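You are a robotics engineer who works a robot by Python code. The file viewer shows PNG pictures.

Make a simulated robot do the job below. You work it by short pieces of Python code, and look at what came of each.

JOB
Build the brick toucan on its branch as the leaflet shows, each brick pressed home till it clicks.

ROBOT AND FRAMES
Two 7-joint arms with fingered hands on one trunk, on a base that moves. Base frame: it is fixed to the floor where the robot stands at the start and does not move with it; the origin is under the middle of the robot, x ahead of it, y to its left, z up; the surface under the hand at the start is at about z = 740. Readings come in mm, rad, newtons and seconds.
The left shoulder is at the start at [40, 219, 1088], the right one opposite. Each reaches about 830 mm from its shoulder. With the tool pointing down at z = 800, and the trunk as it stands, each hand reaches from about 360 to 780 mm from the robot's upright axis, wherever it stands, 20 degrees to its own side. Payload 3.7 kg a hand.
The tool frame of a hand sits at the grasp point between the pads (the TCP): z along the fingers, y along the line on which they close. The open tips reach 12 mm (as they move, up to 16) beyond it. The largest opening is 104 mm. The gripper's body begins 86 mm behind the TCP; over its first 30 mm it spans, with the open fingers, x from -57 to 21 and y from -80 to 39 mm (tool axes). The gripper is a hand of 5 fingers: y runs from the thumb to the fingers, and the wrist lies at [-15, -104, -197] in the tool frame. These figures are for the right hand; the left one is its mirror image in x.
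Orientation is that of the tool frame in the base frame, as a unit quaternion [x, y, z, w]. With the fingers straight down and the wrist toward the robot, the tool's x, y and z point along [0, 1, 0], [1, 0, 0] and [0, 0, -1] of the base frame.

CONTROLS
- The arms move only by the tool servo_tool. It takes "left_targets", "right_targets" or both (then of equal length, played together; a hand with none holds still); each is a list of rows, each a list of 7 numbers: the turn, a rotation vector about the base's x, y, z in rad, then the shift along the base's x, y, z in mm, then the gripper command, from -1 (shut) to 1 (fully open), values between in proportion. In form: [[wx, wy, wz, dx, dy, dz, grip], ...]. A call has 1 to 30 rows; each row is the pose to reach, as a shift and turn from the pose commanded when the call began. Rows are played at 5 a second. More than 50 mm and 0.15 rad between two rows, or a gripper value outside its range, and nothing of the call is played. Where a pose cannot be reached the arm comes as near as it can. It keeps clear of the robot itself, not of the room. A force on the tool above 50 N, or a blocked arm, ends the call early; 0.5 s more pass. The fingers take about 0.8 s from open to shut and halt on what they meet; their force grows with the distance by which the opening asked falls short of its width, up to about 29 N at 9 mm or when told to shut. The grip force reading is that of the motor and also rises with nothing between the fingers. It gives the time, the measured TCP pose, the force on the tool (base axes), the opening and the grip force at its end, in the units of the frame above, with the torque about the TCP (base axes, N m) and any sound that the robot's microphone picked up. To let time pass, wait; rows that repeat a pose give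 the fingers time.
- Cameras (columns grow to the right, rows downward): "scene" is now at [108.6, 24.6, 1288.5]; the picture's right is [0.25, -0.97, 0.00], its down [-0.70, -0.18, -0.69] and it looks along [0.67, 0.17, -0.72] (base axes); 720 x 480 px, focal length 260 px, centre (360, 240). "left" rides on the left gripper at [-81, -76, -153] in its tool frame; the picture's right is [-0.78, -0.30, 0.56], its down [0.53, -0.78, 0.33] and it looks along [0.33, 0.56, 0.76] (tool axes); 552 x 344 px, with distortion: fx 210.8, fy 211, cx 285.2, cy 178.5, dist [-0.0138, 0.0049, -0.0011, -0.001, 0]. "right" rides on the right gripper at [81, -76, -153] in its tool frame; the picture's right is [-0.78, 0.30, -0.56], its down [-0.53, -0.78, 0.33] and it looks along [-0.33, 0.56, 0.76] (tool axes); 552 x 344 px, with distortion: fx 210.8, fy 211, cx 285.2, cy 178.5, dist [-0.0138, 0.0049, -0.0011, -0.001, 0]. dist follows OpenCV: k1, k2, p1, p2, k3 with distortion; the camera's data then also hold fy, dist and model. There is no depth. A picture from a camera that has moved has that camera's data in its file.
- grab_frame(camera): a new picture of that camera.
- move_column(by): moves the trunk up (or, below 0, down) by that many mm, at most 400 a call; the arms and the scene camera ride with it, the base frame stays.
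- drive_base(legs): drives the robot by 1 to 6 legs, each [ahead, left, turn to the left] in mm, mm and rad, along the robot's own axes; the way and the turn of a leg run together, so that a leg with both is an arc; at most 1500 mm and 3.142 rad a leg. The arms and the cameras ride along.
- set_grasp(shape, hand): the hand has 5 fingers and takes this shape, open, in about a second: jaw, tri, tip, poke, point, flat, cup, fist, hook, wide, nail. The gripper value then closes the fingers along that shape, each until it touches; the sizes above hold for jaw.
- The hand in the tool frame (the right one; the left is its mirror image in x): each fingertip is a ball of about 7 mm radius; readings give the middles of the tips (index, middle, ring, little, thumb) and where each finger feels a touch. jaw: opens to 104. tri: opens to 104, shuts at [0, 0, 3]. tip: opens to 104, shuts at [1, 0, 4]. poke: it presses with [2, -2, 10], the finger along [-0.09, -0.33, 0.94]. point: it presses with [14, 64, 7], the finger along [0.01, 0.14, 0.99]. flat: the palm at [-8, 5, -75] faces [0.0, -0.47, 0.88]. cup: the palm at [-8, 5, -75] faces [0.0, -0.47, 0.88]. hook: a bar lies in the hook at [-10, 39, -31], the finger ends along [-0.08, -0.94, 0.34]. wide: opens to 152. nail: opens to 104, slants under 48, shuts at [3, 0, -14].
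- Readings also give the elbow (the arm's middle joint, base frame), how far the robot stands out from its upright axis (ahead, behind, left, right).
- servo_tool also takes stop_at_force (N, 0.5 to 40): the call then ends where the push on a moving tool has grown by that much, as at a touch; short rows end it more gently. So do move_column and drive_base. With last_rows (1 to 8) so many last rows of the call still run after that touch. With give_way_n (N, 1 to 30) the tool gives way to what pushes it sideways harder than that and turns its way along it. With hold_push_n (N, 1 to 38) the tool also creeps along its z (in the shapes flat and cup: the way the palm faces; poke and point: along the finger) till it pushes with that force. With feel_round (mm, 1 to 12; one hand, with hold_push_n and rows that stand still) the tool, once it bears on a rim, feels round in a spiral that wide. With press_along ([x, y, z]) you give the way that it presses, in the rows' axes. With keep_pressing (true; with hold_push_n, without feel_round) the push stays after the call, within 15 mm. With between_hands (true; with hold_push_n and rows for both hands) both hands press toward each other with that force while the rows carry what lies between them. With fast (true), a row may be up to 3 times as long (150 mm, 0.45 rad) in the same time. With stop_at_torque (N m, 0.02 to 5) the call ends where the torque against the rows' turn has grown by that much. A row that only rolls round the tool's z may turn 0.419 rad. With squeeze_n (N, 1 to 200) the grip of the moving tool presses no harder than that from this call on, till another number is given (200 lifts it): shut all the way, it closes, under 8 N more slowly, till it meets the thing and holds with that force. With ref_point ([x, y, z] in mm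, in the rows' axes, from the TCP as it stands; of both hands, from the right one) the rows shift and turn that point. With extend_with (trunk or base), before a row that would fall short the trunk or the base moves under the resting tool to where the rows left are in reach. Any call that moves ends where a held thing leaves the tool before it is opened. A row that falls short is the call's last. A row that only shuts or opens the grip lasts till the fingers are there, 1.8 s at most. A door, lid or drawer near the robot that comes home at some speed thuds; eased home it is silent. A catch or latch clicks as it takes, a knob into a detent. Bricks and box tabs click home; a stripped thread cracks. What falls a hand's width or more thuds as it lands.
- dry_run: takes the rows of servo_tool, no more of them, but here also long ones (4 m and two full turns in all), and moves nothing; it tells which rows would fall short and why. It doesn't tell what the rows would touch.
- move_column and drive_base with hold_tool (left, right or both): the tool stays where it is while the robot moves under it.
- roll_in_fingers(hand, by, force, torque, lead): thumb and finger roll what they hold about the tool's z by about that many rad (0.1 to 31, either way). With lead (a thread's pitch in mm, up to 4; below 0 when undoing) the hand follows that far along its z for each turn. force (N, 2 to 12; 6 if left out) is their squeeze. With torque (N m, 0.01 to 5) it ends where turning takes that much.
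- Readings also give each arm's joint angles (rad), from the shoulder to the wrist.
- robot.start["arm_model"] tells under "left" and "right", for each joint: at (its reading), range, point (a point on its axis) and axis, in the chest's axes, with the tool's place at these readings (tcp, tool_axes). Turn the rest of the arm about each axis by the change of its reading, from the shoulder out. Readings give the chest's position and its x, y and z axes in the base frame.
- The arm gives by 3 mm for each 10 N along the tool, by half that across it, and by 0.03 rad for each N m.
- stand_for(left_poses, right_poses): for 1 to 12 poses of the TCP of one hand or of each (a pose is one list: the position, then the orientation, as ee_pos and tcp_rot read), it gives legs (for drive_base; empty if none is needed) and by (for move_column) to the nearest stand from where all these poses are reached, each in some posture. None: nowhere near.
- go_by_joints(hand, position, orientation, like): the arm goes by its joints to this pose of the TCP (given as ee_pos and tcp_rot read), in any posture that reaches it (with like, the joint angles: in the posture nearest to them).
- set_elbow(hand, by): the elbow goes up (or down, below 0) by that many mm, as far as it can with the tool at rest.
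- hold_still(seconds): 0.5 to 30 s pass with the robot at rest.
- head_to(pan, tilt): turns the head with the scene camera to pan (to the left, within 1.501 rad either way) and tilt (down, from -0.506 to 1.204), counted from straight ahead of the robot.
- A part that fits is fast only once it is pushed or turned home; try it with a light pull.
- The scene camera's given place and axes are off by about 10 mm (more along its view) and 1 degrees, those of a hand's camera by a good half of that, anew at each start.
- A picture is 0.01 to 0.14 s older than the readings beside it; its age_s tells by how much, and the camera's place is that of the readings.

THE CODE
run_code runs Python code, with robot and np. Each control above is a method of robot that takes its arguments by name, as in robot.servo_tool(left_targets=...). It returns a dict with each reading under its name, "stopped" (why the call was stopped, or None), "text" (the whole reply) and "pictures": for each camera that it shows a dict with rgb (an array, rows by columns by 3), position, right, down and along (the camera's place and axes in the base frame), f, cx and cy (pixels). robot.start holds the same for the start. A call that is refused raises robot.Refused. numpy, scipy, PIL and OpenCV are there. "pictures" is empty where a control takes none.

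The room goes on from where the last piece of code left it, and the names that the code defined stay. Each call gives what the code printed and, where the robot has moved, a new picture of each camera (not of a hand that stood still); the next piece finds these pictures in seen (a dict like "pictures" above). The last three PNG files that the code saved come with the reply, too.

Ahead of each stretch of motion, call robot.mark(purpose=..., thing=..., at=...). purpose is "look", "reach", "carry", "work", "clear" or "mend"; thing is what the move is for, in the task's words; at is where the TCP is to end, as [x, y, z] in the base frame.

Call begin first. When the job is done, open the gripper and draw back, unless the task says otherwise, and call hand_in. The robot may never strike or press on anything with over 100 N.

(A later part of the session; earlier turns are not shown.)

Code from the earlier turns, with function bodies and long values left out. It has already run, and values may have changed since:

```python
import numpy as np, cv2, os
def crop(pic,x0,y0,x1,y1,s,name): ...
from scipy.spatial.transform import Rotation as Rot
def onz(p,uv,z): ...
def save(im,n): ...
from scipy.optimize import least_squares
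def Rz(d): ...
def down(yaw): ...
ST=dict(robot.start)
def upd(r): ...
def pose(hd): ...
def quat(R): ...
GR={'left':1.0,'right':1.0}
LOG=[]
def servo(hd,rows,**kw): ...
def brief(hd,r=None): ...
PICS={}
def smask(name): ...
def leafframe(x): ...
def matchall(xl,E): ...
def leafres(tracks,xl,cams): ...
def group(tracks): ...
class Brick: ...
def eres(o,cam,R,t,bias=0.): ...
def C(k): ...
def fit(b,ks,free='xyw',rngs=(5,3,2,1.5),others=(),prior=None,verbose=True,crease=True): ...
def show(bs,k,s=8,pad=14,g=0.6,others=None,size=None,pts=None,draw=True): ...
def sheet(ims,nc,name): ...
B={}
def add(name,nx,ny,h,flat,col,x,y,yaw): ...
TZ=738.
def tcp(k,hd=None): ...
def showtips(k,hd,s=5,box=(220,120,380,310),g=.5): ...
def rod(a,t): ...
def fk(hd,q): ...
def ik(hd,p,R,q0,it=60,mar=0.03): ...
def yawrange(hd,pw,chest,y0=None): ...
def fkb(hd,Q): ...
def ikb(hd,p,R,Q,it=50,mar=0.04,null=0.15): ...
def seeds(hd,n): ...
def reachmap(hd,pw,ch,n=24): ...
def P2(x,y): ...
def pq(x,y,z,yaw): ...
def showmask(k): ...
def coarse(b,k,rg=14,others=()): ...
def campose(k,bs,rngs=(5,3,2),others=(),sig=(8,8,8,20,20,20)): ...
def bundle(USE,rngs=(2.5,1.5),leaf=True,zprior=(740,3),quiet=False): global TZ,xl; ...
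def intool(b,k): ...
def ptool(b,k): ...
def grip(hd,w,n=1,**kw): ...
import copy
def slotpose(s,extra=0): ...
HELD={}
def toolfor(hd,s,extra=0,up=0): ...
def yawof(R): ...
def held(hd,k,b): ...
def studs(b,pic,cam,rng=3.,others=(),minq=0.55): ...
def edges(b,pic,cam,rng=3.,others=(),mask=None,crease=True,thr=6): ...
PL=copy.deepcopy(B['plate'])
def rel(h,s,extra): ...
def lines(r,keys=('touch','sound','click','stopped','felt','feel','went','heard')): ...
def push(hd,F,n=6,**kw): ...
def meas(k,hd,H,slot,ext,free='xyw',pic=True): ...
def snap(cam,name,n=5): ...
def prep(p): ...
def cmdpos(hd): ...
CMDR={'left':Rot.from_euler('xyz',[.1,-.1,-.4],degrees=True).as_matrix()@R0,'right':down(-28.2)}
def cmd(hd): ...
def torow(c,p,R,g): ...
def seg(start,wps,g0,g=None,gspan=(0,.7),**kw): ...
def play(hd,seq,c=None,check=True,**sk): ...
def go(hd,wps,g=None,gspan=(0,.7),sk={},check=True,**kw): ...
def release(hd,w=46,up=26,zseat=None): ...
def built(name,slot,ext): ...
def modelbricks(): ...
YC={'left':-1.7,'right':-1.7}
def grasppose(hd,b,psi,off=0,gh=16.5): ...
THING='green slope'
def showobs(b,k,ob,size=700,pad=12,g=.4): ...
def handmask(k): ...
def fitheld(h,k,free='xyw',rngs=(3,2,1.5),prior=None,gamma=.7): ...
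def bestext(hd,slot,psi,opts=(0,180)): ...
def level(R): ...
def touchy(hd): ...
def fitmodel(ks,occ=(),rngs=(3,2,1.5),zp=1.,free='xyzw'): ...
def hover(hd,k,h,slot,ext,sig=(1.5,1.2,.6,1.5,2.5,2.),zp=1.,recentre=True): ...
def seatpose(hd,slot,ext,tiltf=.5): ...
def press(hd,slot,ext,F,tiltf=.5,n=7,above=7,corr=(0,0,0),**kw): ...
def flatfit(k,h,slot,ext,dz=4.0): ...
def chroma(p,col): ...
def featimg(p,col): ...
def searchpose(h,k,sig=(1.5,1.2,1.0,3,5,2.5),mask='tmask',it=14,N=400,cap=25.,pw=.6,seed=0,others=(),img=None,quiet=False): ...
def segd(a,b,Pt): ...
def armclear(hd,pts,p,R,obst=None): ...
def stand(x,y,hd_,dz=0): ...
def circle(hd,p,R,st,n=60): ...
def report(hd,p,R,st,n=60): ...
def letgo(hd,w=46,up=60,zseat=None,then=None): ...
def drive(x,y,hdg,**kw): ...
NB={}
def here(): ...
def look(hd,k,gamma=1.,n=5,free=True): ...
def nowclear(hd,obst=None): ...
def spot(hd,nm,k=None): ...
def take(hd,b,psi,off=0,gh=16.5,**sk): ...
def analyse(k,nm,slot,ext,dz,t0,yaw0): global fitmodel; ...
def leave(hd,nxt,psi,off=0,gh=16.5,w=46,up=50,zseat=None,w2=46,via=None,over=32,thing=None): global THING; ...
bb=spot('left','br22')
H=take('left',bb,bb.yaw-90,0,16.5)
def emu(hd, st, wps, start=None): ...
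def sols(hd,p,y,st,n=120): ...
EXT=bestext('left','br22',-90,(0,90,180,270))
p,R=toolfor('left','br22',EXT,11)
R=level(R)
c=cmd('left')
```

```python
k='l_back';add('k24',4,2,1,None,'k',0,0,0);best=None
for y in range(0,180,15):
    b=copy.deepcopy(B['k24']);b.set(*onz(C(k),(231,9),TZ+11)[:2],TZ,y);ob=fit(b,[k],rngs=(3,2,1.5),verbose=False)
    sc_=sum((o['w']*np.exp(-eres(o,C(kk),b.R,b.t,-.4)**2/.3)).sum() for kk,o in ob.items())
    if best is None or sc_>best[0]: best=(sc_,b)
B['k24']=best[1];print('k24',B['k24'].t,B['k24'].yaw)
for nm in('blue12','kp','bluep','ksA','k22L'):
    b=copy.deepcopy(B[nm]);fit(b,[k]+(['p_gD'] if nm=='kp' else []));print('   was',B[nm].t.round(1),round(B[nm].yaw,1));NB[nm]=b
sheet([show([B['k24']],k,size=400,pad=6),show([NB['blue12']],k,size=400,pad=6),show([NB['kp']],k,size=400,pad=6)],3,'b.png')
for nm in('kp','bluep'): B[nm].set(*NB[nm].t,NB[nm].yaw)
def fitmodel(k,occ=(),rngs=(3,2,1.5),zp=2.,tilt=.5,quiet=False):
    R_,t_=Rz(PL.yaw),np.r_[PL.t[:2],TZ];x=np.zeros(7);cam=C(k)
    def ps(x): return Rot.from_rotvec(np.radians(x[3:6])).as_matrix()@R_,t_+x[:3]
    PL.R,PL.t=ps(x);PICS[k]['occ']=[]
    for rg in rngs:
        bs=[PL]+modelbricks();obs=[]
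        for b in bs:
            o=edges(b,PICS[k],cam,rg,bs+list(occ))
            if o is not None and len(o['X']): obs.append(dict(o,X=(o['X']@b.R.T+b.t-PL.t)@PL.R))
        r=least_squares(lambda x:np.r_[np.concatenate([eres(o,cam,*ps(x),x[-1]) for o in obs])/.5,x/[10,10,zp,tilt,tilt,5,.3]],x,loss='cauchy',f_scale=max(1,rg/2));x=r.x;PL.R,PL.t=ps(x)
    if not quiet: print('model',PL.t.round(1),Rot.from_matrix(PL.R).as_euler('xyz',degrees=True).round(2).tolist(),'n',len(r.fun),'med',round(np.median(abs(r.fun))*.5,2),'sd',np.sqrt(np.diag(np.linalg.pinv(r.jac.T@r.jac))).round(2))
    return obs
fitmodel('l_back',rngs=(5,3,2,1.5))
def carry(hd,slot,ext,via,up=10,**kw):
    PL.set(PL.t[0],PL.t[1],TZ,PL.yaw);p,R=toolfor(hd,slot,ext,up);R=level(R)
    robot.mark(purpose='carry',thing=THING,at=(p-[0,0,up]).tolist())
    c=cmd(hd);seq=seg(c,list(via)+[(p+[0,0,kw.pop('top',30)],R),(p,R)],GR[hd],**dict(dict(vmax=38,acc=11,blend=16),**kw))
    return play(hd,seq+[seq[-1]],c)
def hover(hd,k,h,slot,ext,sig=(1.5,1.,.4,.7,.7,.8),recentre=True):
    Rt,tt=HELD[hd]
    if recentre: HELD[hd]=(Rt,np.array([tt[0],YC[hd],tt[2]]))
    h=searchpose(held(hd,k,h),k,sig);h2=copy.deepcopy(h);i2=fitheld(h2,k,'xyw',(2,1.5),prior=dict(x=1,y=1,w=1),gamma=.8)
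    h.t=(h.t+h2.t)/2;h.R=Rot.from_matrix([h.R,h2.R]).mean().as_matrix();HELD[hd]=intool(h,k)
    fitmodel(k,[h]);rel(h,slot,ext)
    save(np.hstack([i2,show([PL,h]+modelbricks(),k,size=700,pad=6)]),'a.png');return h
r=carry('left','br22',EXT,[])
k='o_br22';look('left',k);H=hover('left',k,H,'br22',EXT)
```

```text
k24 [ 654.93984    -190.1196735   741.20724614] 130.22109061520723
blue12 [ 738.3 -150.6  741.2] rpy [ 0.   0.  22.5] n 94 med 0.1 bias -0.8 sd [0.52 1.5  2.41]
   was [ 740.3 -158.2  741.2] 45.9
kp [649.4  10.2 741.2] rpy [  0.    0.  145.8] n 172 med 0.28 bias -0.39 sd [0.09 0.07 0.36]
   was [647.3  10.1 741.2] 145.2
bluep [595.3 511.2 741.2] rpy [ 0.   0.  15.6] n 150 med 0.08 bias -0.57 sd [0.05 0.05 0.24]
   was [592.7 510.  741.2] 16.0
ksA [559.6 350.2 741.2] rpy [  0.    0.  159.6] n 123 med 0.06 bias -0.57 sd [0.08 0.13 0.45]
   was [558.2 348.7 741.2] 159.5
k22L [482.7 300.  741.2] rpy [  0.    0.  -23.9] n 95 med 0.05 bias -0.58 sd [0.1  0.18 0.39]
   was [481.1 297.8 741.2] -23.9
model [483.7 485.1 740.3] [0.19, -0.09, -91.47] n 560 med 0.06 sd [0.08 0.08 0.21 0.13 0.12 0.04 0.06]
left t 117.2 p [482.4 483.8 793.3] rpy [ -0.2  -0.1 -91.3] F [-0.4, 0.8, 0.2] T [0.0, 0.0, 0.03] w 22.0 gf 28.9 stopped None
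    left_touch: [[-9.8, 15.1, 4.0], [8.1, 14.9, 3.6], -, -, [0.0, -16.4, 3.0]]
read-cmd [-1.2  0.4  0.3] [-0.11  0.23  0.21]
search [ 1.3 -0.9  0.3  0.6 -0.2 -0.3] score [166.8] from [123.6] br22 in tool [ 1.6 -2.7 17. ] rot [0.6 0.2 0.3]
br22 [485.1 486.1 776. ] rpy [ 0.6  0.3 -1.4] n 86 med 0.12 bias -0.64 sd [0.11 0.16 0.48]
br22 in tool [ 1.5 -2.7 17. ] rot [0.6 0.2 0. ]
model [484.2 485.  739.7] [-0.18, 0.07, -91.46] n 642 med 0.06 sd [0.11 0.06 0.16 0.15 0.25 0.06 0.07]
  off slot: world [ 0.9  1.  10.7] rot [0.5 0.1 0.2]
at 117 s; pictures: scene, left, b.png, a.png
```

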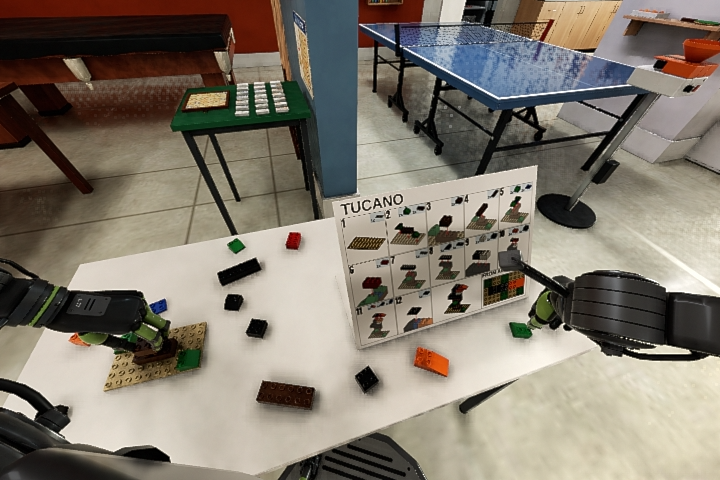

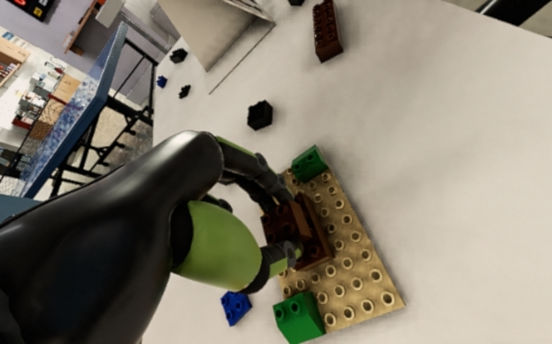

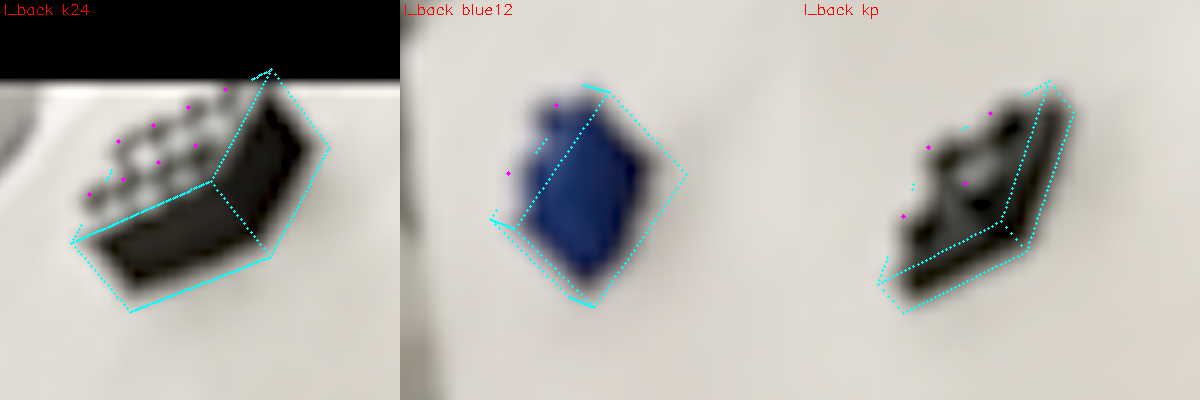

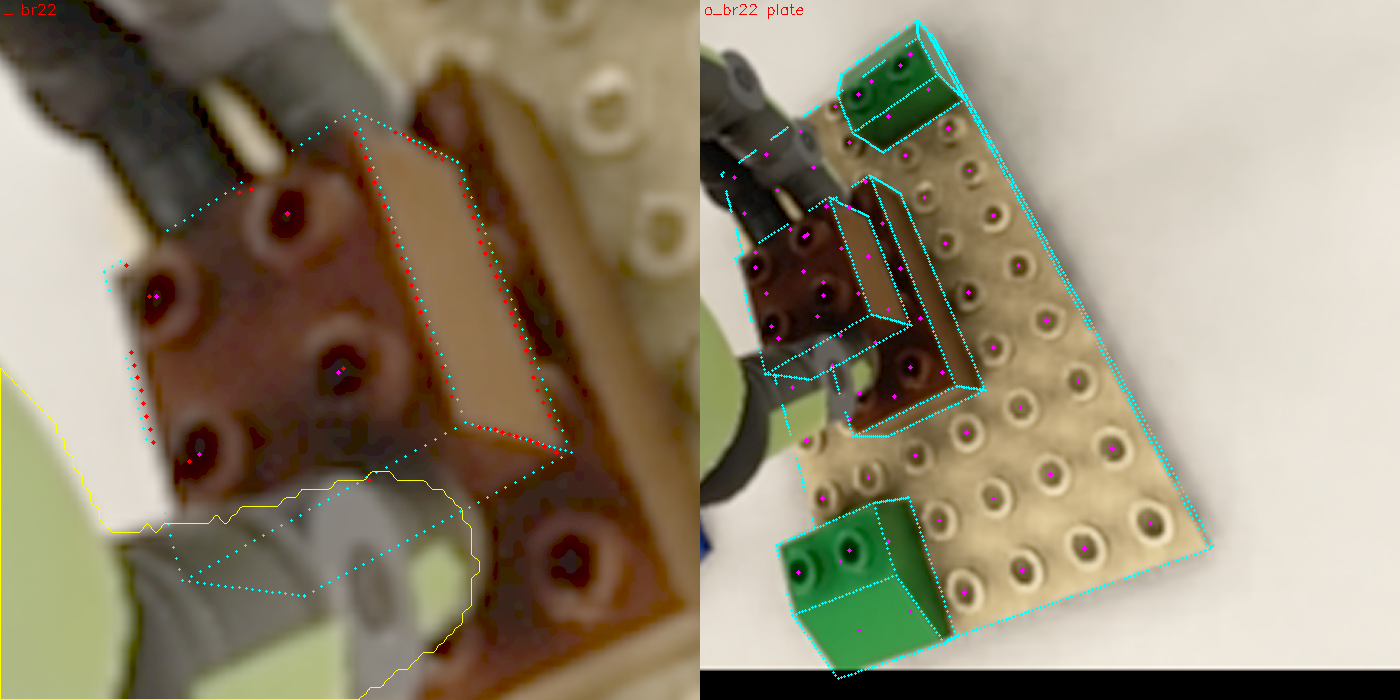

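```python
def touch(hd,slot,ext,above=6.,F=3,corr=(0,0,0),n=4):
    p,R=seatpose(hd,slot,ext,0);p=p+corr;print('seat',p.round(1),yawof(R));c=cmd(hd)
    robot.mark(purpose='work',thing=THING,at=p.tolist())
    mid=np.array([p[0],p[1],max(p[2]+above,(c[0][2]+p[2]+above)/2)])
    r=play(hd,seg(c,[(mid,R),(p+[0,0,above],R)],GR[hd],vmax=6,acc=4,wmax=.03,blend=2),c)
    r=servo(hd,[[0,0,0,0,0,0,GR[hd]]]*n,hold_push_n=F);brief(hd);lines(r,('touch','heard'));print('above seat',round(pose(hd)[0][2]-p[2],1));return r
TN=[0]
def tmeas(hd,nm,slot,ext,dz=4.,others=True):
    TN[0]+=1;k='t%d_%s'%(TN[0],nm);look(hd,k,free=False,n=8)
    h=copy.deepcopy(B[nm]);Rw,tw=slotpose(slot,ext);h.R=Rw;h.t=tw+[0,0,dz];fitmodel(k,[h],rngs=(4,2.5,1.5))
    Rw,tw=slotpose(slot,ext);t0=tw+PL.R@[0,0,dz];h.R=Rw;h.t=t0.copy();oth=modelbricks() if others else ()
    searchpose(h,k,(2,2,.02,.02,.02,2),pw=.2,quiet=True,others=oth);a=h.t-t0;ya=Rot.from_matrix(h.R@Rw.T).as_euler('xyz',degrees=True)[2]
    p=PICS[k];PICS['_']=dict(p,mask=p['tmask'],gamma=.8,occ=[]);PICS['_'].pop('sm2',None);ob=fit(h,['_'],'xyw',(2,1.5),others=oth,prior=dict(w=3,x=2,y=2),verbose=False)
    b_=h.t-t0;yb=Rot.from_matrix(h.R@Rw.T).as_euler('xyz',degrees=True)[2];tp,TR=tcp(k)
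    print(k,'off',a[:2].round(2),b_[:2].round(2),'yaw',round(ya,1),round(yb,1),'tcp over seat',((tp-tw)@PL.R).round(1)[2],end=' ');ptool(h,k)
    save(np.hstack([showobs(h,'_',ob),show([PL,h]+modelbricks(),k,size=700,pad=6)]),'a.png')
    return (a+b_)[:2]/2,(ya+yb)/2
r=touch('left','br22',EXT)
d,yw=tmeas('left','br22','br22',EXT)
```

```text
seat [482.7 482.3 782.3] [  0.     0.   -91.62]
left t 118.2 p [482.4 483.7 787.8] rpy [  0.3   0.2 -91.6] F [-0.1, -0.7, 0.0] T [-0.01, 0.01, 0.04] w 22.0 gf 28.8 stopped None
    left_touch: [[-8.8, 15.0, 4.5], [8.6, 15.1, 3.7], -, -, [-0.5, -16.0, 2.9]]
left t 119.2 p [481.4 482.1 788.3] rpy [  0.1  -0.1 -91.6] F [-0.7, 0.2, 2.8] T [-0.01, 0.0, -0.01] w 21.8 gf 28.8 stopped None
    left_touch: [[-8.6, 14.8, 3.4], [8.8, 15.5, 4.0], -, -, [-0.5, -16.3, 2.6]]
above seat 6.0
model [482.2 484.8 740.5] [-0.67, 0.06, -91.49] n 624 med 0.07 sd [0.12 0.07 0.15 0.17 0.28 0.07 0.07]
t1_br22 off [ 0.94 -1.2 ] [ 0.89 -1.31] yaw -0.1 -0.2 tcp over seat 22.2 br22 in tool [ 2.  -1.4 18.2] rot [ 0.2  0.8 -0.1]
at 119 s; pictures: scene, left, a.png
```

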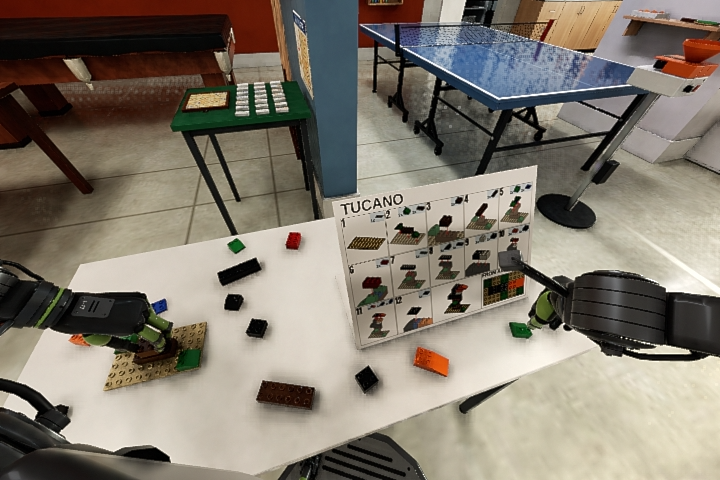

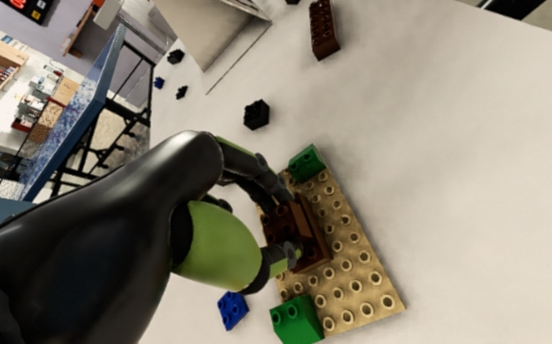

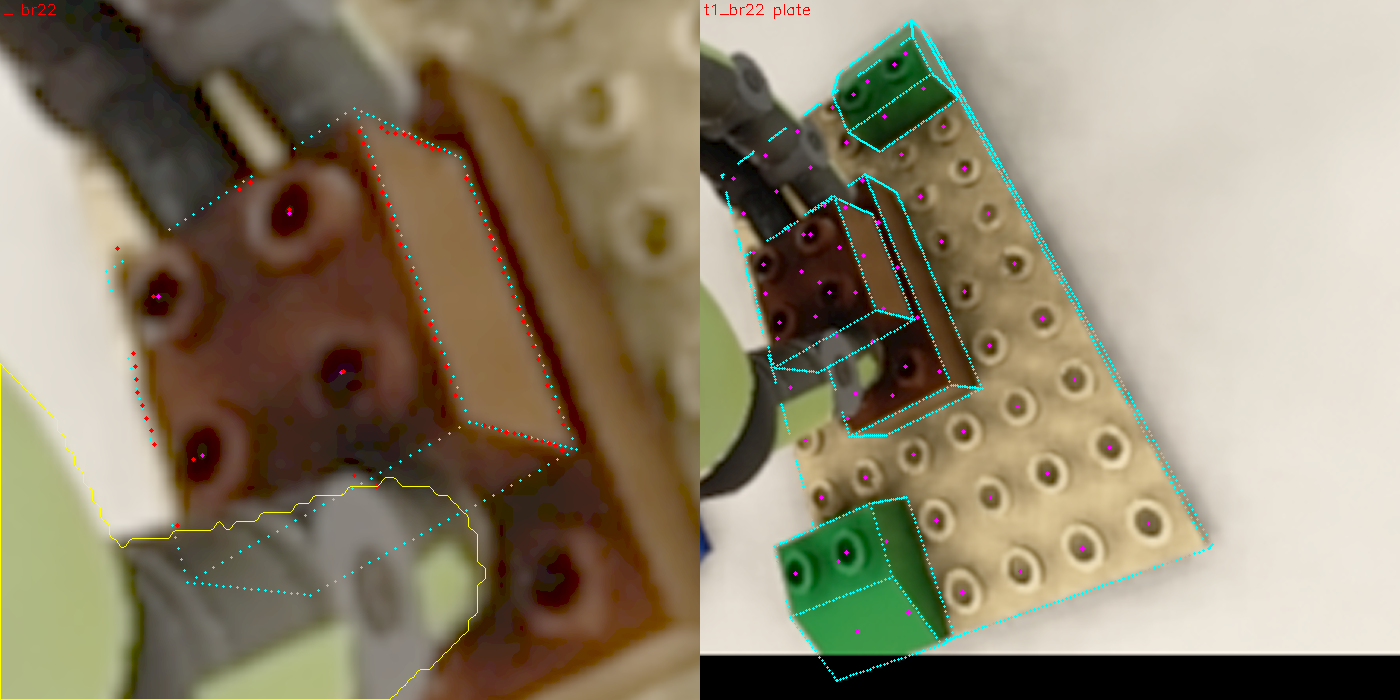

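```python
TZ=740.4
for b in B.values(): b.t[2]=TZ
def slide(hd,d,yaw=0.,F=2,n=2,hold=2):
    rows=[[0,0,float(np.radians(yaw)*(i+1)/n),float(d[0]*(i+1)/n),float(d[1]*(i+1)/n),0,GR[hd]] for i in range(n)];rows+=[rows[-1]]*hold
    r=servo(hd,rows,hold_push_n=F);CMDR[hd]=Rz(yaw)@CMDR[hd];brief(hd);lines(r,('heard',));return r
r=slide('left',[-1.2,1.3])
d,yw=tmeas('left','br22','br22',EXT)
```

```text
left t 120.4 p [480.9 483.9 788.4] rpy [  0.1   0.  -91.6] F [0.6, 0.1, 0.7] T [0.0, -0.01, -0.02] w 21.8 gf 28.5 stopped None
model [484.  485.1 739.8] [-0.48, 0.0, -86.9] n 524 med 0.06 sd [0.12 0.06 0.16 0.14 0.28 0.07 0.07]
t2_br22 off [-0.49  0.4 ] [-0.49  0.13] yaw 0.5 0.3 tcp over seat 22.9 br22 in tool [ 2.8 -1.4 19. ] rot [0.  0.6 5. ]
at 121 s; pictures: scene, a.png
```

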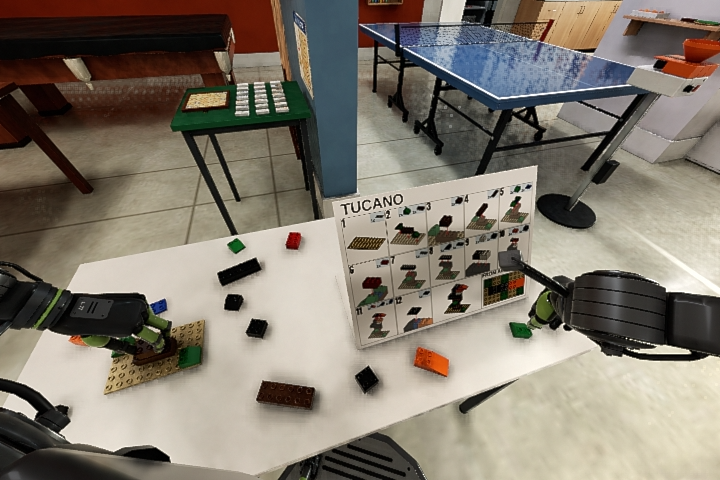

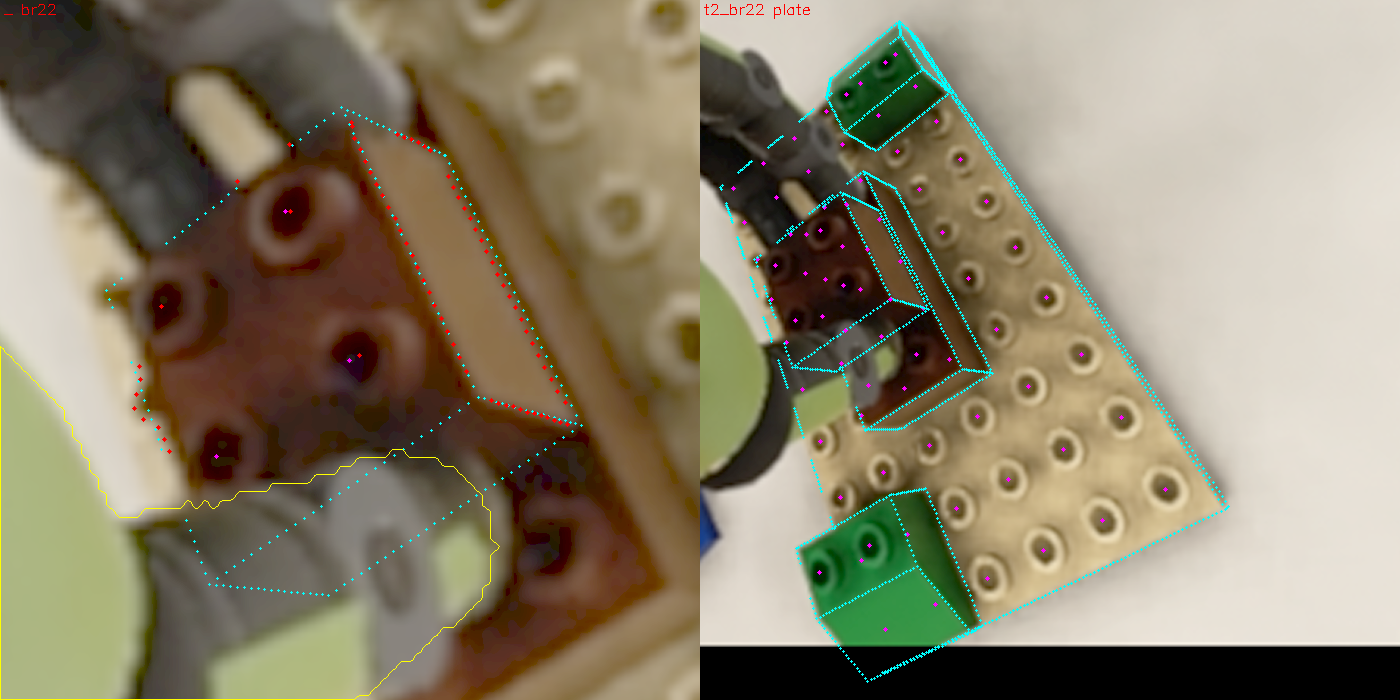

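```python
def ramp(hd,Fs=(12,17,22,28,34),n=4):
    for F in Fs:
        r=push(hd,F,n)
        if 'heard' in r or r['stopped']: break
    return r
r=ramp('left')
d,yw=tmeas('left','br22','br22',EXT,0 if 'heard' in r else 4)
```

```text
left t 121.8 p [480.5 483.8 785.2] rpy [  0.2  -0.1 -91.7] F [-1.5, 0.5, 10.2] T [0.02, -0.05, 0.07] w 21.8 gf 28.7 stopped None
    left_touch: [[-8.6, 14.6, 4.3], [9.8, 14.0, 3.2], -, -, [-2.0, -16.6, 2.4]]
left t 122.8 p [481.  483.8 782.4] rpy [  0.2   0.  -91.5] F [0.7, 1.9, 14.7] T [-0.05, 0.03, 0.12] w 21.8 gf 29.3 stopped None
    left_touch: [[-9.1, 14.5, 4.6], [9.3, 13.9, 3.1], -, -, [-0.9, -17.3, 3.4]]
    heard: click
model [482.1 485.5 739.9] [-0.26, -0.04, -86.9] n 630 med 0.06 sd [0.11 0.07 0.16 0.14 0.25 0.06 0.08]
t3_br22 off [-0.3  -0.05] [-0.19 -0.27] yaw -0.7 -1.0 tcp over seat 16.9 br22 in tool [ 0.9 -1.5 16.9] rot [-0.   0.5  3.5]
at 123 s; pictures: scene, left, a.png
```

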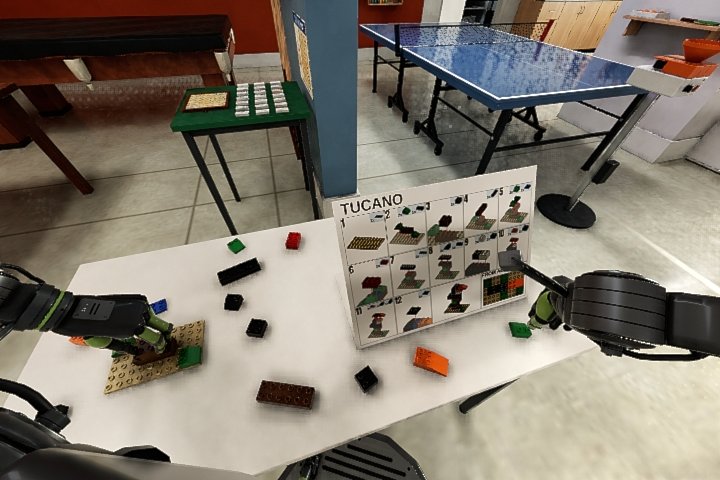

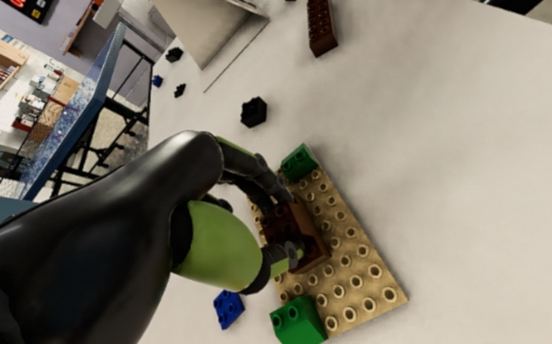

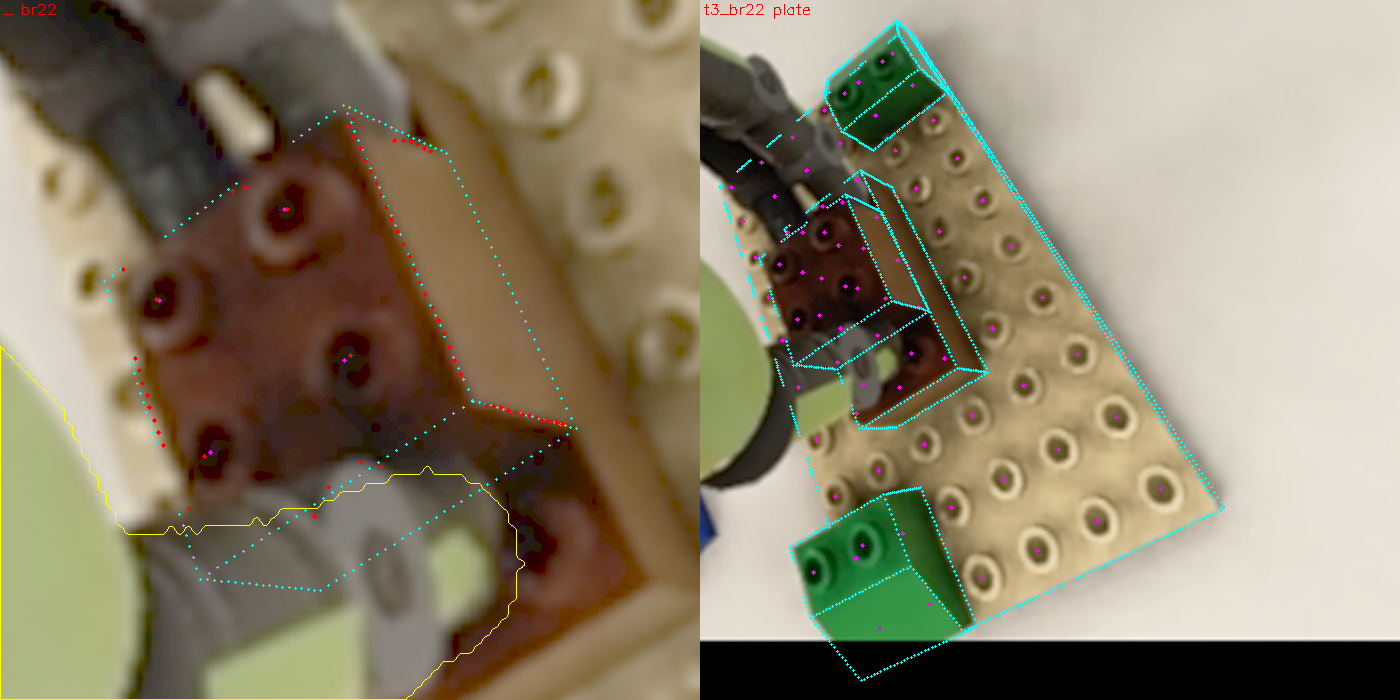

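```python
built('br22','br22',EXT)
r=letgo('left',46,60,zseat=pose('left')[0][2]-.5)
look('left','m3');fitmodel('m3',rngs=(5,3,2,1.5));save(show([PL]+modelbricks(),'m3',size=800,pad=6),'a.png')
for st in[(0,330,0),(0,300,5),(0,300,10),(0,350,5),(20,330,5)]:
    print(st,emu('right',st,[((316,-202,844),-58),((325,-220,830),-130),((330,-230,830),-210),((332,-235,830),-290),((332,-235,757),-290),((332,-235,850),-290),((340,100,880),-280),((516,485,870),-267),((516,485,820),-267)]))
    print('    ',emu('left',st,[((484,485,840),-90),((340,250,800),-22),((340,250,757),-22),((484,485,830),-87),((595,511,790),-74),((595,511,750),-74),((484,485,830),-87)]))
```

```text
left t 125.9 p [480.9 483.5 842. ] rpy [  0.1   0.  -91.7] F [0.6, 0.7, 0.2] T [-0.01, 0.01, 0.0] w 45.9 gf 0.1 stopped None
read-cmd [-0.3  0.5 -0.1] [-0.   -0.11 -0.1 ]
model [483.6 483.8 741. ] [0.31, -0.23, -88.22] n 881 med 0.07 sd [0.1  0.06 0.21 0.12 0.17 0.06 0.06]
(0, 330, 0) row 3, 4, 5, 6, 7, 8, 9 (row 3: joint 7 at its end (1 is at the shoulder); short by 6.0 mm and 2.758 rad; another posture of the arm reaches the last pose; with extend_with the robot looks for a place from which the rows are in re
     row 2, 3, 4 (row 2: joint 5, 7 at its end (1 is at the shoulder); short by 94.0 mm and 0.401 rad; another posture of the arm reaches the last pose; with extend_with the robot looks for a place from which the rows are in reach)
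(0, 300, 5) row 3, 4, 8, 9 (row 3: joint 5, 7 at its end (1 is at the shoulder); short by 3.0 mm and 0.646 rad; another posture of the arm reaches the last pose; with extend_with the robot looks for a place from which the rows are in reach)
     row 2, 3, 4 (row 2: joint 5, 7 at its end (1 is at the shoulder); short by 82.0 mm and 0.349 rad; another posture of the arm reaches the last pose; with extend_with the robot looks for a place from which the rows are in reach)
(0, 300, 10) row 1, 3, 4, 8, 9 (row 1: joint 4 at its end (1 is at the shoulder); short by 220.0 mm and 0.419 rad; another posture of the arm reaches the last pose; with extend_with the robot looks for a place from which the rows are in reach)
     row 2, 3, 4 (row 2: joint 5, 7 at its end (1 is at the shoulder); short by 80.0 mm and 0.349 rad; another posture of the arm reaches the last pose; with extend_with the robot looks for a place from which the rows are in reach)
(0, 350, 5) row 3, 4, 8, 9 (row 3: joint 5, 7 at its end (1 is at the shoulder); short by 1.0 mm and 0.681 rad; another posture of the arm reaches the last pose; with extend_with the robot looks for a place from which the rows are in reach)
     row 2, 3, 4 (row 2: joint 5, 7 at its end (1 is at the shoulder); short by 98.0 mm and 0.419 rad; another posture of the arm reaches the last pose; with extend_with the robot looks for a place from which the rows are in reach)
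(20, 330, 5) row 3, 4, 8, 9 (row 3: joint 5, 7 at its end (1 is at the shoulder); short by 2.0 mm and 0.733 rad; another posture of the arm reaches the last pose; with extend_with the robot looks for a place from which the rows are in reach)
     row 2, 3, 4 (row 2: joint 5, 7 at its end (1 is at the shoulder); short by 95.0 mm and 0.401 rad; another posture of the arm reaches the last pose; with extend_with the robot looks for a place from which the rows are in reach)
at 126 s; pictures: scene, left, a.png
```

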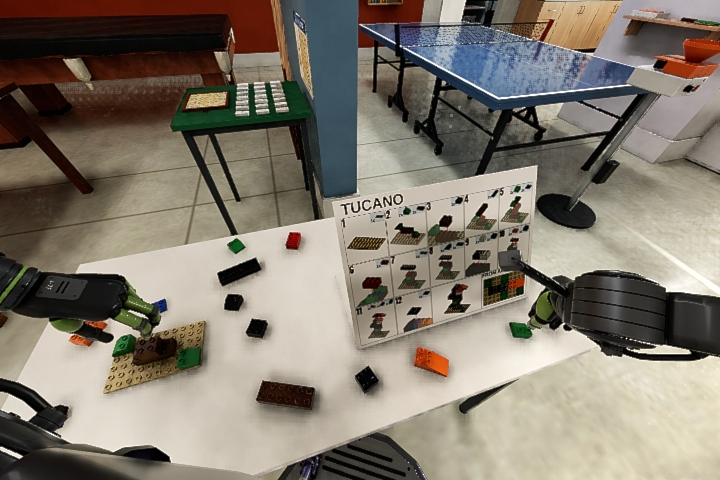

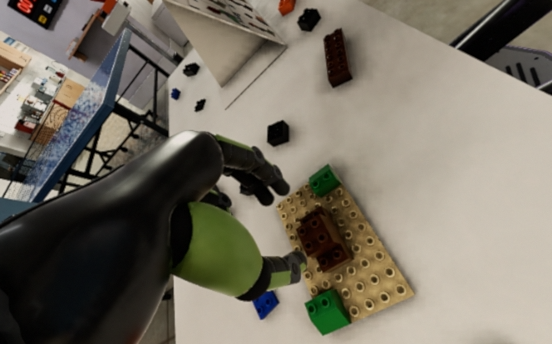

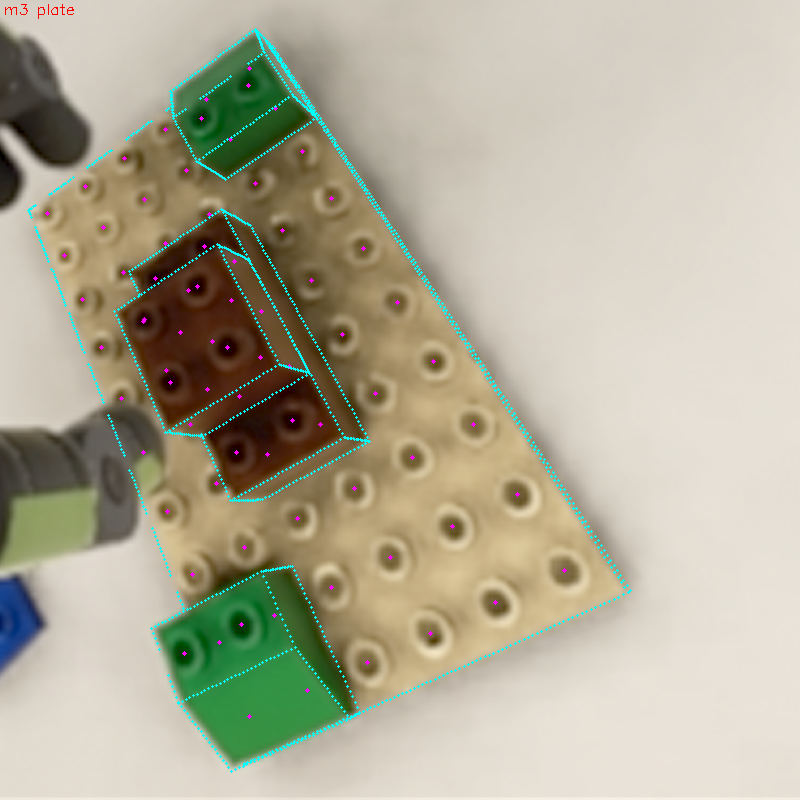

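```python
for l in LOG[-16:]: print(l['left_ee_pos'],l['left_elbow'],l['left_joint angles'])
for p,y in(((340,250,757),-22),((340,250,757),157),((484,485,803),-88),((484,485,860),0),((595,511,750),-74)):
    print(p,y);sols('left',p,y,(0,330,0))
```

```text
[519.6, 548.4, 765.7] [241.0, 675.2, 1174.3] [0.984, 2.18, -1.838, 2.262, 0.283, -0.445, 1.539]
[519.7, 548.3, 765.3] [241.5, 674.3, 1174.5] [0.986, 2.178, -1.841, 2.258, 0.281, -0.443, 1.539]
[519.4, 548.7, 764.1] [243.1, 676.0, 1169.6] [0.99, 2.173, -1.845, 2.257, 0.278, -0.447, 1.541]
[521.1, 542.0, 760.5] [272.4, 666.3, 1188.1] [0.812, 2.126, -1.682, 2.225, 0.499, -0.424, 1.475]
[519.7, 543.9, 762.1] [271.8, 668.8, 1191.5] [0.799, 2.133, -1.67, 2.229, 0.511, -0.421, 1.468]
[699.2, 460.8, 791.2] [440.5, 564.9, 1221.8] [-0.435, 2.128, -0.517, 1.751, 1.082, 0.08, 1.019]
[694.9, 458.5, 758.6] [432.9, 592.7, 1183.6] [-0.447, 1.972, -0.433, 1.728, 1.031, -0.033, 0.955]
[695.0, 458.4, 758.9] [432.9, 592.7, 1183.6] [-0.447, 1.972, -0.435, 1.728, 1.031, -0.033, 0.955]
[649.1, 466.6, 812.1] [471.0, 518.2, 1227.1] [-0.674, 2.267, -0.576, 1.457, 0.52, 0.988, 0.803]
[482.4, 483.8, 793.3] [406.3, 560.6, 1263.9] [-0.253, 2.269, -1.058, 2.011, 0.496, 0.747, 0.415]
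[482.4, 483.7, 787.8] [409.9, 563.9, 1265.9] [-0.253, 2.255, -1.052, 2.016, 0.492, 0.724, 0.401]
[481.4, 482.1, 788.3] [408.5, 563.0, 1265.2] [-0.258, 2.251, -1.047, 2.011, 0.49, 0.73, 0.408]
[480.9, 483.9, 788.4] [407.3, 565.0, 1260.8] [-0.255, 2.25, -1.056, 2.011, 0.489, 0.73, 0.403]
[480.5, 483.8, 785.2] [405.2, 565.2, 1262.1] [-0.255, 2.241, -1.052, 2.007, 0.489, 0.723, 0.401]
[481.0, 483.8, 782.4] [406.8, 563.0, 1262.0] [-0.258, 2.232, -1.051, 2.004, 0.489, 0.719, 0.4]
[480.9, 483.5, 842.0] [383.3, 530.6, 1307.1] [-0.188, 2.419, -1.105, 2.056, 0.482, 0.85, 0.461]
(340, 250, 757) -22
     [288. 588. 895.] [ 0.9   0.19 -1.49  2.06 -2.82  1.65 -1.87]
     [ 353.  564. 1038.] [ 1.43  0.11 -1.94  2.06 -2.54  1.39 -1.36]
     [ 356.  553. 1064.] [ 1.52  0.07 -2.01  2.06 -2.5   1.33 -1.27]
     [281. 587. 886.] [ 0.86  0.19 -1.45  2.06  0.29 -1.67  1.23]
     [335. 583. 976.] [ 1.22  0.17 -1.76  2.06  0.5  -1.52  1.58]
     [ 356.  527. 1110.] [ 1.67 -0.01 -2.14  2.06  0.69 -1.22  2.02]
     [ 330.  462. 1187.] [ 1.94 -0.23 -2.35  2.06  0.74 -0.97  2.34]
(340, 250, 757) 157
     [ 337.  468. 1009.] [ 1.32 -0.19 -1.69  1.09 -1.26  1.8   0.92]
     [ 342.  452. 1067.] [ 1.53 -0.25 -2.02  1.09 -0.9   1.6   0.81]
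     [326. 469. 976.] [ 1.19 -0.19 -1.5   1.09  1.69 -1.93 -2.19]
(484, 485, 803) -88
     [242. 688. 888.] [ 0.73  0.48 -0.44  1.54 -1.84  1.68  2.18]
     [254. 755. 980.] [ 1.06  0.77 -1.09  1.54 -1.43  1.26  2.21]
     [ 276.  760. 1094.] [ 1.62  0.79 -1.94  1.54 -0.91  0.86  2.02]
     [ 296.  714. 1176.] [ 1.96  0.59 -2.53  1.54 -0.25  0.66  1.59]
     [244. 711. 909.] [ 0.79  0.58 -0.6   1.54  1.42 -1.56 -0.93]
     [256. 759. 993.] [ 1.12  0.79 -1.18  1.54  1.76 -1.21 -0.94]
     [ 279.  756. 1109.] [ 1.69  0.77 -2.04  1.54  2.32 -0.82 -1.17]
     [ 294.  720. 1170.] [ 1.94  0.61 -2.48  1.54  2.82 -0.67 -1.5 ]
(484, 485, 860) 0
     [240. 704. 898.] [ 0.75  0.55 -0.66  2.08 -2.63  1.78 -2.33]
     [ 259.  764. 1013.] [ 1.21  0.81 -1.25  2.08 -2.36  1.49 -1.96]
     [ 268.  768. 1102.] [ 1.64  0.83 -1.77  2.08 -2.24  1.25 -1.74]
     [ 272.  728. 1207.] [ 2.09  0.65 -2.33  2.08 -2.16  0.93 -1.48]
     [234. 675. 872.] [ 0.67  0.44 -0.53  2.08  0.41 -1.84  0.68]
     [254. 752. 974.] [ 1.03  0.75 -1.03  2.08  0.71 -1.59  1.08]
     [ 270.  760. 1137.] [ 1.81  0.79 -1.97  2.08  0.94 -1.15  1.48]
     [ 272.  734. 1199.] [ 2.06  0.68 -2.29  2.08  0.98 -0.96  1.64]
(595, 511, 750) -74
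     [294. 573. 900.] [ 0.87  0.07  0.13  0.93 -2.55  1.68  1.81]
     [303. 698. 994.] [ 1.2   0.55 -1.31  0.93 -1.27  1.09  2.02]
     [ 335.  664. 1100.] [ 1.66  0.42 -2.47  0.93 -0.08  0.79  1.58]
     [291. 603. 903.] [ 0.87  0.18 -0.1   0.93  0.82 -1.6  -1.24]
     [304. 699. 999.] [ 1.23  0.56 -1.37  0.93  1.92 -1.07 -1.13]
     [ 355.  514. 1105.] [ 1.67 -0.14  2.52  0.93 -1.64 -1.2  -2.11]
at 126 s; pictures: none, as the robot has not moved
```

```python
THING='brown 2x6 brick';b=B['br26']
robot.mark(purpose='reach',thing=THING,at=(b.t+[0,0,16.5]).tolist())
r=drive(0,330,0,hold_tool='right')
print(ST['left_joint angles'],ST['right_joint angles'],ST['right_elbow'])
def jointpath(hd,q0,q1,obst=None,n=21):
    ch,Rb=here();out=[]
    for u in np.linspace(0,1,n):
        p,R,pts,_=fk(hd,np.array(q0)*(1-u)+np.array(q1)*u);p=Rb@p+ch;R=Rb@R;W=pts@Rb.T+ch;cl=armclear(hd,W,p,R,obst)
        out.append((p,R));
        if round(u*(n-1))%2==0: print('  ',p.round(),'tilt',round(np.degrees(np.arccos(-R[2,2]))),'elbow',W[3].round(),'clear',round(min(cl.values())))
    return out
gp,R=grasppose('left',b,b.yaw-90);tp=gp+[0,0,100]
Q,W=circle('left',tp,R,here(),200);i=abs(W[:,3,2]-1060).argmin();qt=Q[i];print(qt.round(2))
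_=jointpath('left',ST['left_joint angles'],qt)
```

```text
base 0.2 331.3 0.6 stopped None
left t 130.9 p [196.9 776.4 843.2] rpy [  0.    0.1 -60.9] F [-0.1, 0.5, -1.2] T [-0.01, 0.02, -0.03] w 45.9 gf 0.0 stopped None
right t 130.9 p [ 318.3 -202.5  844.3] rpy [ -0.    0.3 -58.1] F [0.1, 0.4, -0.2] T [0.01, 0.0, 0.0] w 4.8 gf 0.0 stopped None
[-0.188, 2.417, -1.105, 2.058, 0.482, 0.846, 0.461] [1.894, 1.895, -1.983, 2.185, -2.346, 1.407, -1.747] [-33.7, -194.3, 1053.6]
[ 1.52  0.15 -1.65  2.14  0.83 -1.54  1.62]
   [194. 775. 845.] tilt 0 elbow [  84.  772. 1309.] clear 647
   [214. 765. 796.] tilt 4 elbow [  44.  817. 1258.] clear 635
   [244. 733. 751.] tilt 8 elbow [  24.  848. 1193.] clear 601
   [282. 679. 717.] tilt 15 elbow [  28.  864. 1123.] clear 549
   [322. 607. 701.] tilt 21 elbow [  55.  864. 1057.] clear 478
   [356. 526. 704.] tilt 25 elbow [ 103.  848. 1006.] clear 396
   [377. 444. 725.] tilt 28 elbow [164. 816. 975.] clear 313
   [382. 371. 756.] tilt 27 elbow [228. 771. 968.] clear 237
   [375. 312. 791.] tilt 22 elbow [286. 714. 985.] clear 177
   [359. 272. 825.] tilt 13 elbow [ 330.  649. 1022.] clear 140
code78:11: RuntimeWarning: invalid value encountered in arccos
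  if round(u*(n-1))%2==0: print('  ',p.round(),'tilt',round(np.degrees(np.arccos(-R[2,2]))),'elbow',W[3].round(),'clear',round(min(cl.values())))
Traceback (most recent call last):
  File "code78", line 15, in <module>
    _=jointpath('left',ST['left_joint angles'],qt)
  File "code78", line 11, in jointpath
    if round(u*(n-1))%2==0: print('  ',p.round(),'tilt',round(np.degrees(np.arccos(-R[2,2]))),'elbow',W[3].round(),'clear',round(min(cl.values())))
                                                        ~~~~~^^^^^^^^^^^^^^^^^^^^^^^^^^^^^^^^
ValueError: cannot convert float NaN to integer
at 131 s; pictures: scene, left
```

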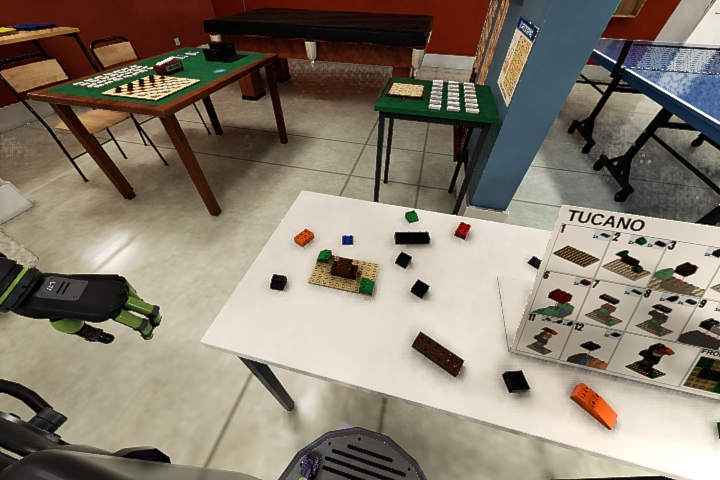

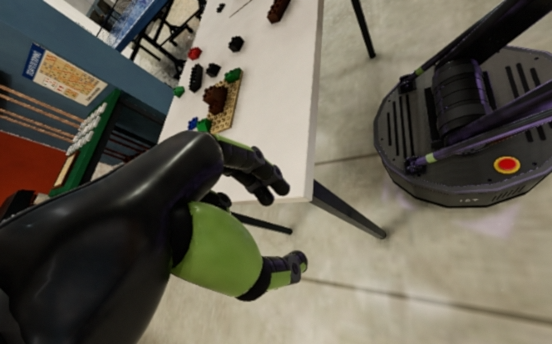

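```python
q0=np.array(ST['left_joint angles']);ch,Rb=here();res_=[]
def jp(hd,q0,q1,n=21):
    p,R,pts,_=fkb(hd,np.linspace(q0,q1,n));return p@Rb.T+ch,Rb@R,pts@Rb.T+ch
for tp in[(340,300,950),(360,420,950),(360,520,930),(380,620,920),(330,680,900),(400,450,900),(400,550,880)]:
    for y in(-22,-45):
        Q,W=circle('left',np.array(tp,float),down(y),here(),60);m=Q[:,5]<-.3
        for q,w in zip(Q[m],W[m]):
            p,Rr_,pts=jp('left',q0,q);res_.append((p[:,2].min(),np.abs(q-q0).sum(),tp,y,q,w[3],np.linalg.norm(np.diff(p,axis=0),axis=1).sum()))
for tp in sorted({r[2] for r in res_}):
    for y in(-22,-45):
        rr=[r for r in res_ if r[2]==tp and r[3]==y and r[5][2]<1200]
        if rr: r=max(rr,key=lambda r:r[0]-10*r[1]);print(tp,y,'minz',round(r[0]),'dq',round(r[1],1),r[4].round(2),r[5].round(),'len',round(r[6]))
```

```text
(330, 680, 900) -22 minz 842 dq 4.6 [ 0.53  1.99 -0.73  2.34  1.63 -0.57  0.16] [ -14.  842. 1199.] len 248
(330, 680, 900) -45 minz 841 dq 6.0 [ 0.62  1.88 -0.77  2.19  2.06 -0.75 -0.58] [  -4.  854. 1165.] len 309
(340, 300, 950) -22 minz 759 dq 8.8 [ 1.75  0.32 -1.49  2.27  1.14 -1.56  1.56] [ 337.  633. 1145.] len 675
(340, 300, 950) -45 minz 779 dq 8.1 [ 1.84  0.46 -1.59  2.26  1.24 -1.17  1.13] [ 317.  675. 1165.] len 660
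(360, 420, 950) -22 minz 795 dq 8.5 [ 2.01  0.8  -1.77  2.43  1.23 -1.22  1.35] [ 249.  763. 1185.] len 527
(360, 420, 950) -45 minz 775 dq 7.0 [ 1.05  0.68 -0.72  2.36  1.21 -1.68  0.57] [263. 739. 974.] len 558
(360, 520, 930) -22 minz 784 dq 7.0 [ 0.73  0.88 -0.4   2.47  1.09 -1.77  0.69] [187. 789. 947.] len 443
(360, 520, 930) -45 minz 821 dq 6.1 [-0.73  1.94  0.79  2.36  1.58 -0.77  0.33] [ 128.  840. 1174.] len 411
(380, 620, 920) -22 minz 825 dq 4.8 [-0.14  1.81  0.13  2.31  1.44 -0.81  0.51] [  64.  856. 1164.] len 326
(380, 620, 920) -45 minz 820 dq 6.4 [ 0.5   1.39 -0.3   2.16  1.64 -1.18 -0.14] [  79.  860. 1044.] len 379
(400, 450, 900) -22 minz 807 dq 6.8 [-1.11  2.3   1.09  2.34  1.06 -1.    1.29] [ 238.  776. 1180.] len 455
(400, 450, 900) -45 minz 778 dq 6.0 [ 1.27  0.96 -1.18  2.24  1.23 -1.2   0.48] [ 224.  799. 1037.] len 504
(400, 550, 880) -22 minz 790 dq 6.6 [-1.11  1.92  1.01  2.33  1.1  -0.9   0.88] [ 148.  842. 1134.] len 381
(400, 550, 880) -45 minz 810 dq 5.9 [-0.85  1.97  0.69  2.2   1.57 -0.62  0.16] [ 144.  837. 1166.] len 374
at 131 s; pictures: none, as the robot has not moved
```

```python
def byjoints(hd,p,R,like):
    r=upd(robot.go_by_joints(hand=hd,position=[float(x) for x in p],orientation=quat(R),like=[float(x) for x in like]));CMDR[hd]=R;brief(hd);print(ST[hd+'_joint angles'],ST[hd+'_elbow']);lines(r,('heard',));return r
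robot.mark(purpose='reach',thing=THING,at=gp.tolist())
r=byjoints('left',(330,680,900),down(-22),[0.7,1.9,-0.9,2.34,1.6,-0.65,0.2])
r=go('left',[(gp+[10,60,90],R),(gp+[0,0,55],R),(gp+[0,0,32],R)],vmax=42,acc=12)
if r: nowclear('left');bb=spot('left','br26')
```

```text
left t 133.9 p [329.7 679.  899.2] rpy [  0.1  -0.1 -21.8] F [-0.1, -0.9, 0.0] T [0.01, 0.03, -0.01] w 45.7 gf 0.1 stopped None
[0.712, 1.936, -0.853, 2.354, 1.576, -0.665, 0.188] [-18.9, 850.4, 1173.2]
NOT PLAYED left hand would fall short: row 4, 5, 6, 7, 8, 9, 10, 11 (row 4: joint 4 at its end (1 is at the shoulder); short by 6.0 mm and 0.0 rad; another posture of the arm reaches the last pose; with extend_with the robot looks for a place from which the rows are in reach)
at 134 s; pictures: scene, left
```

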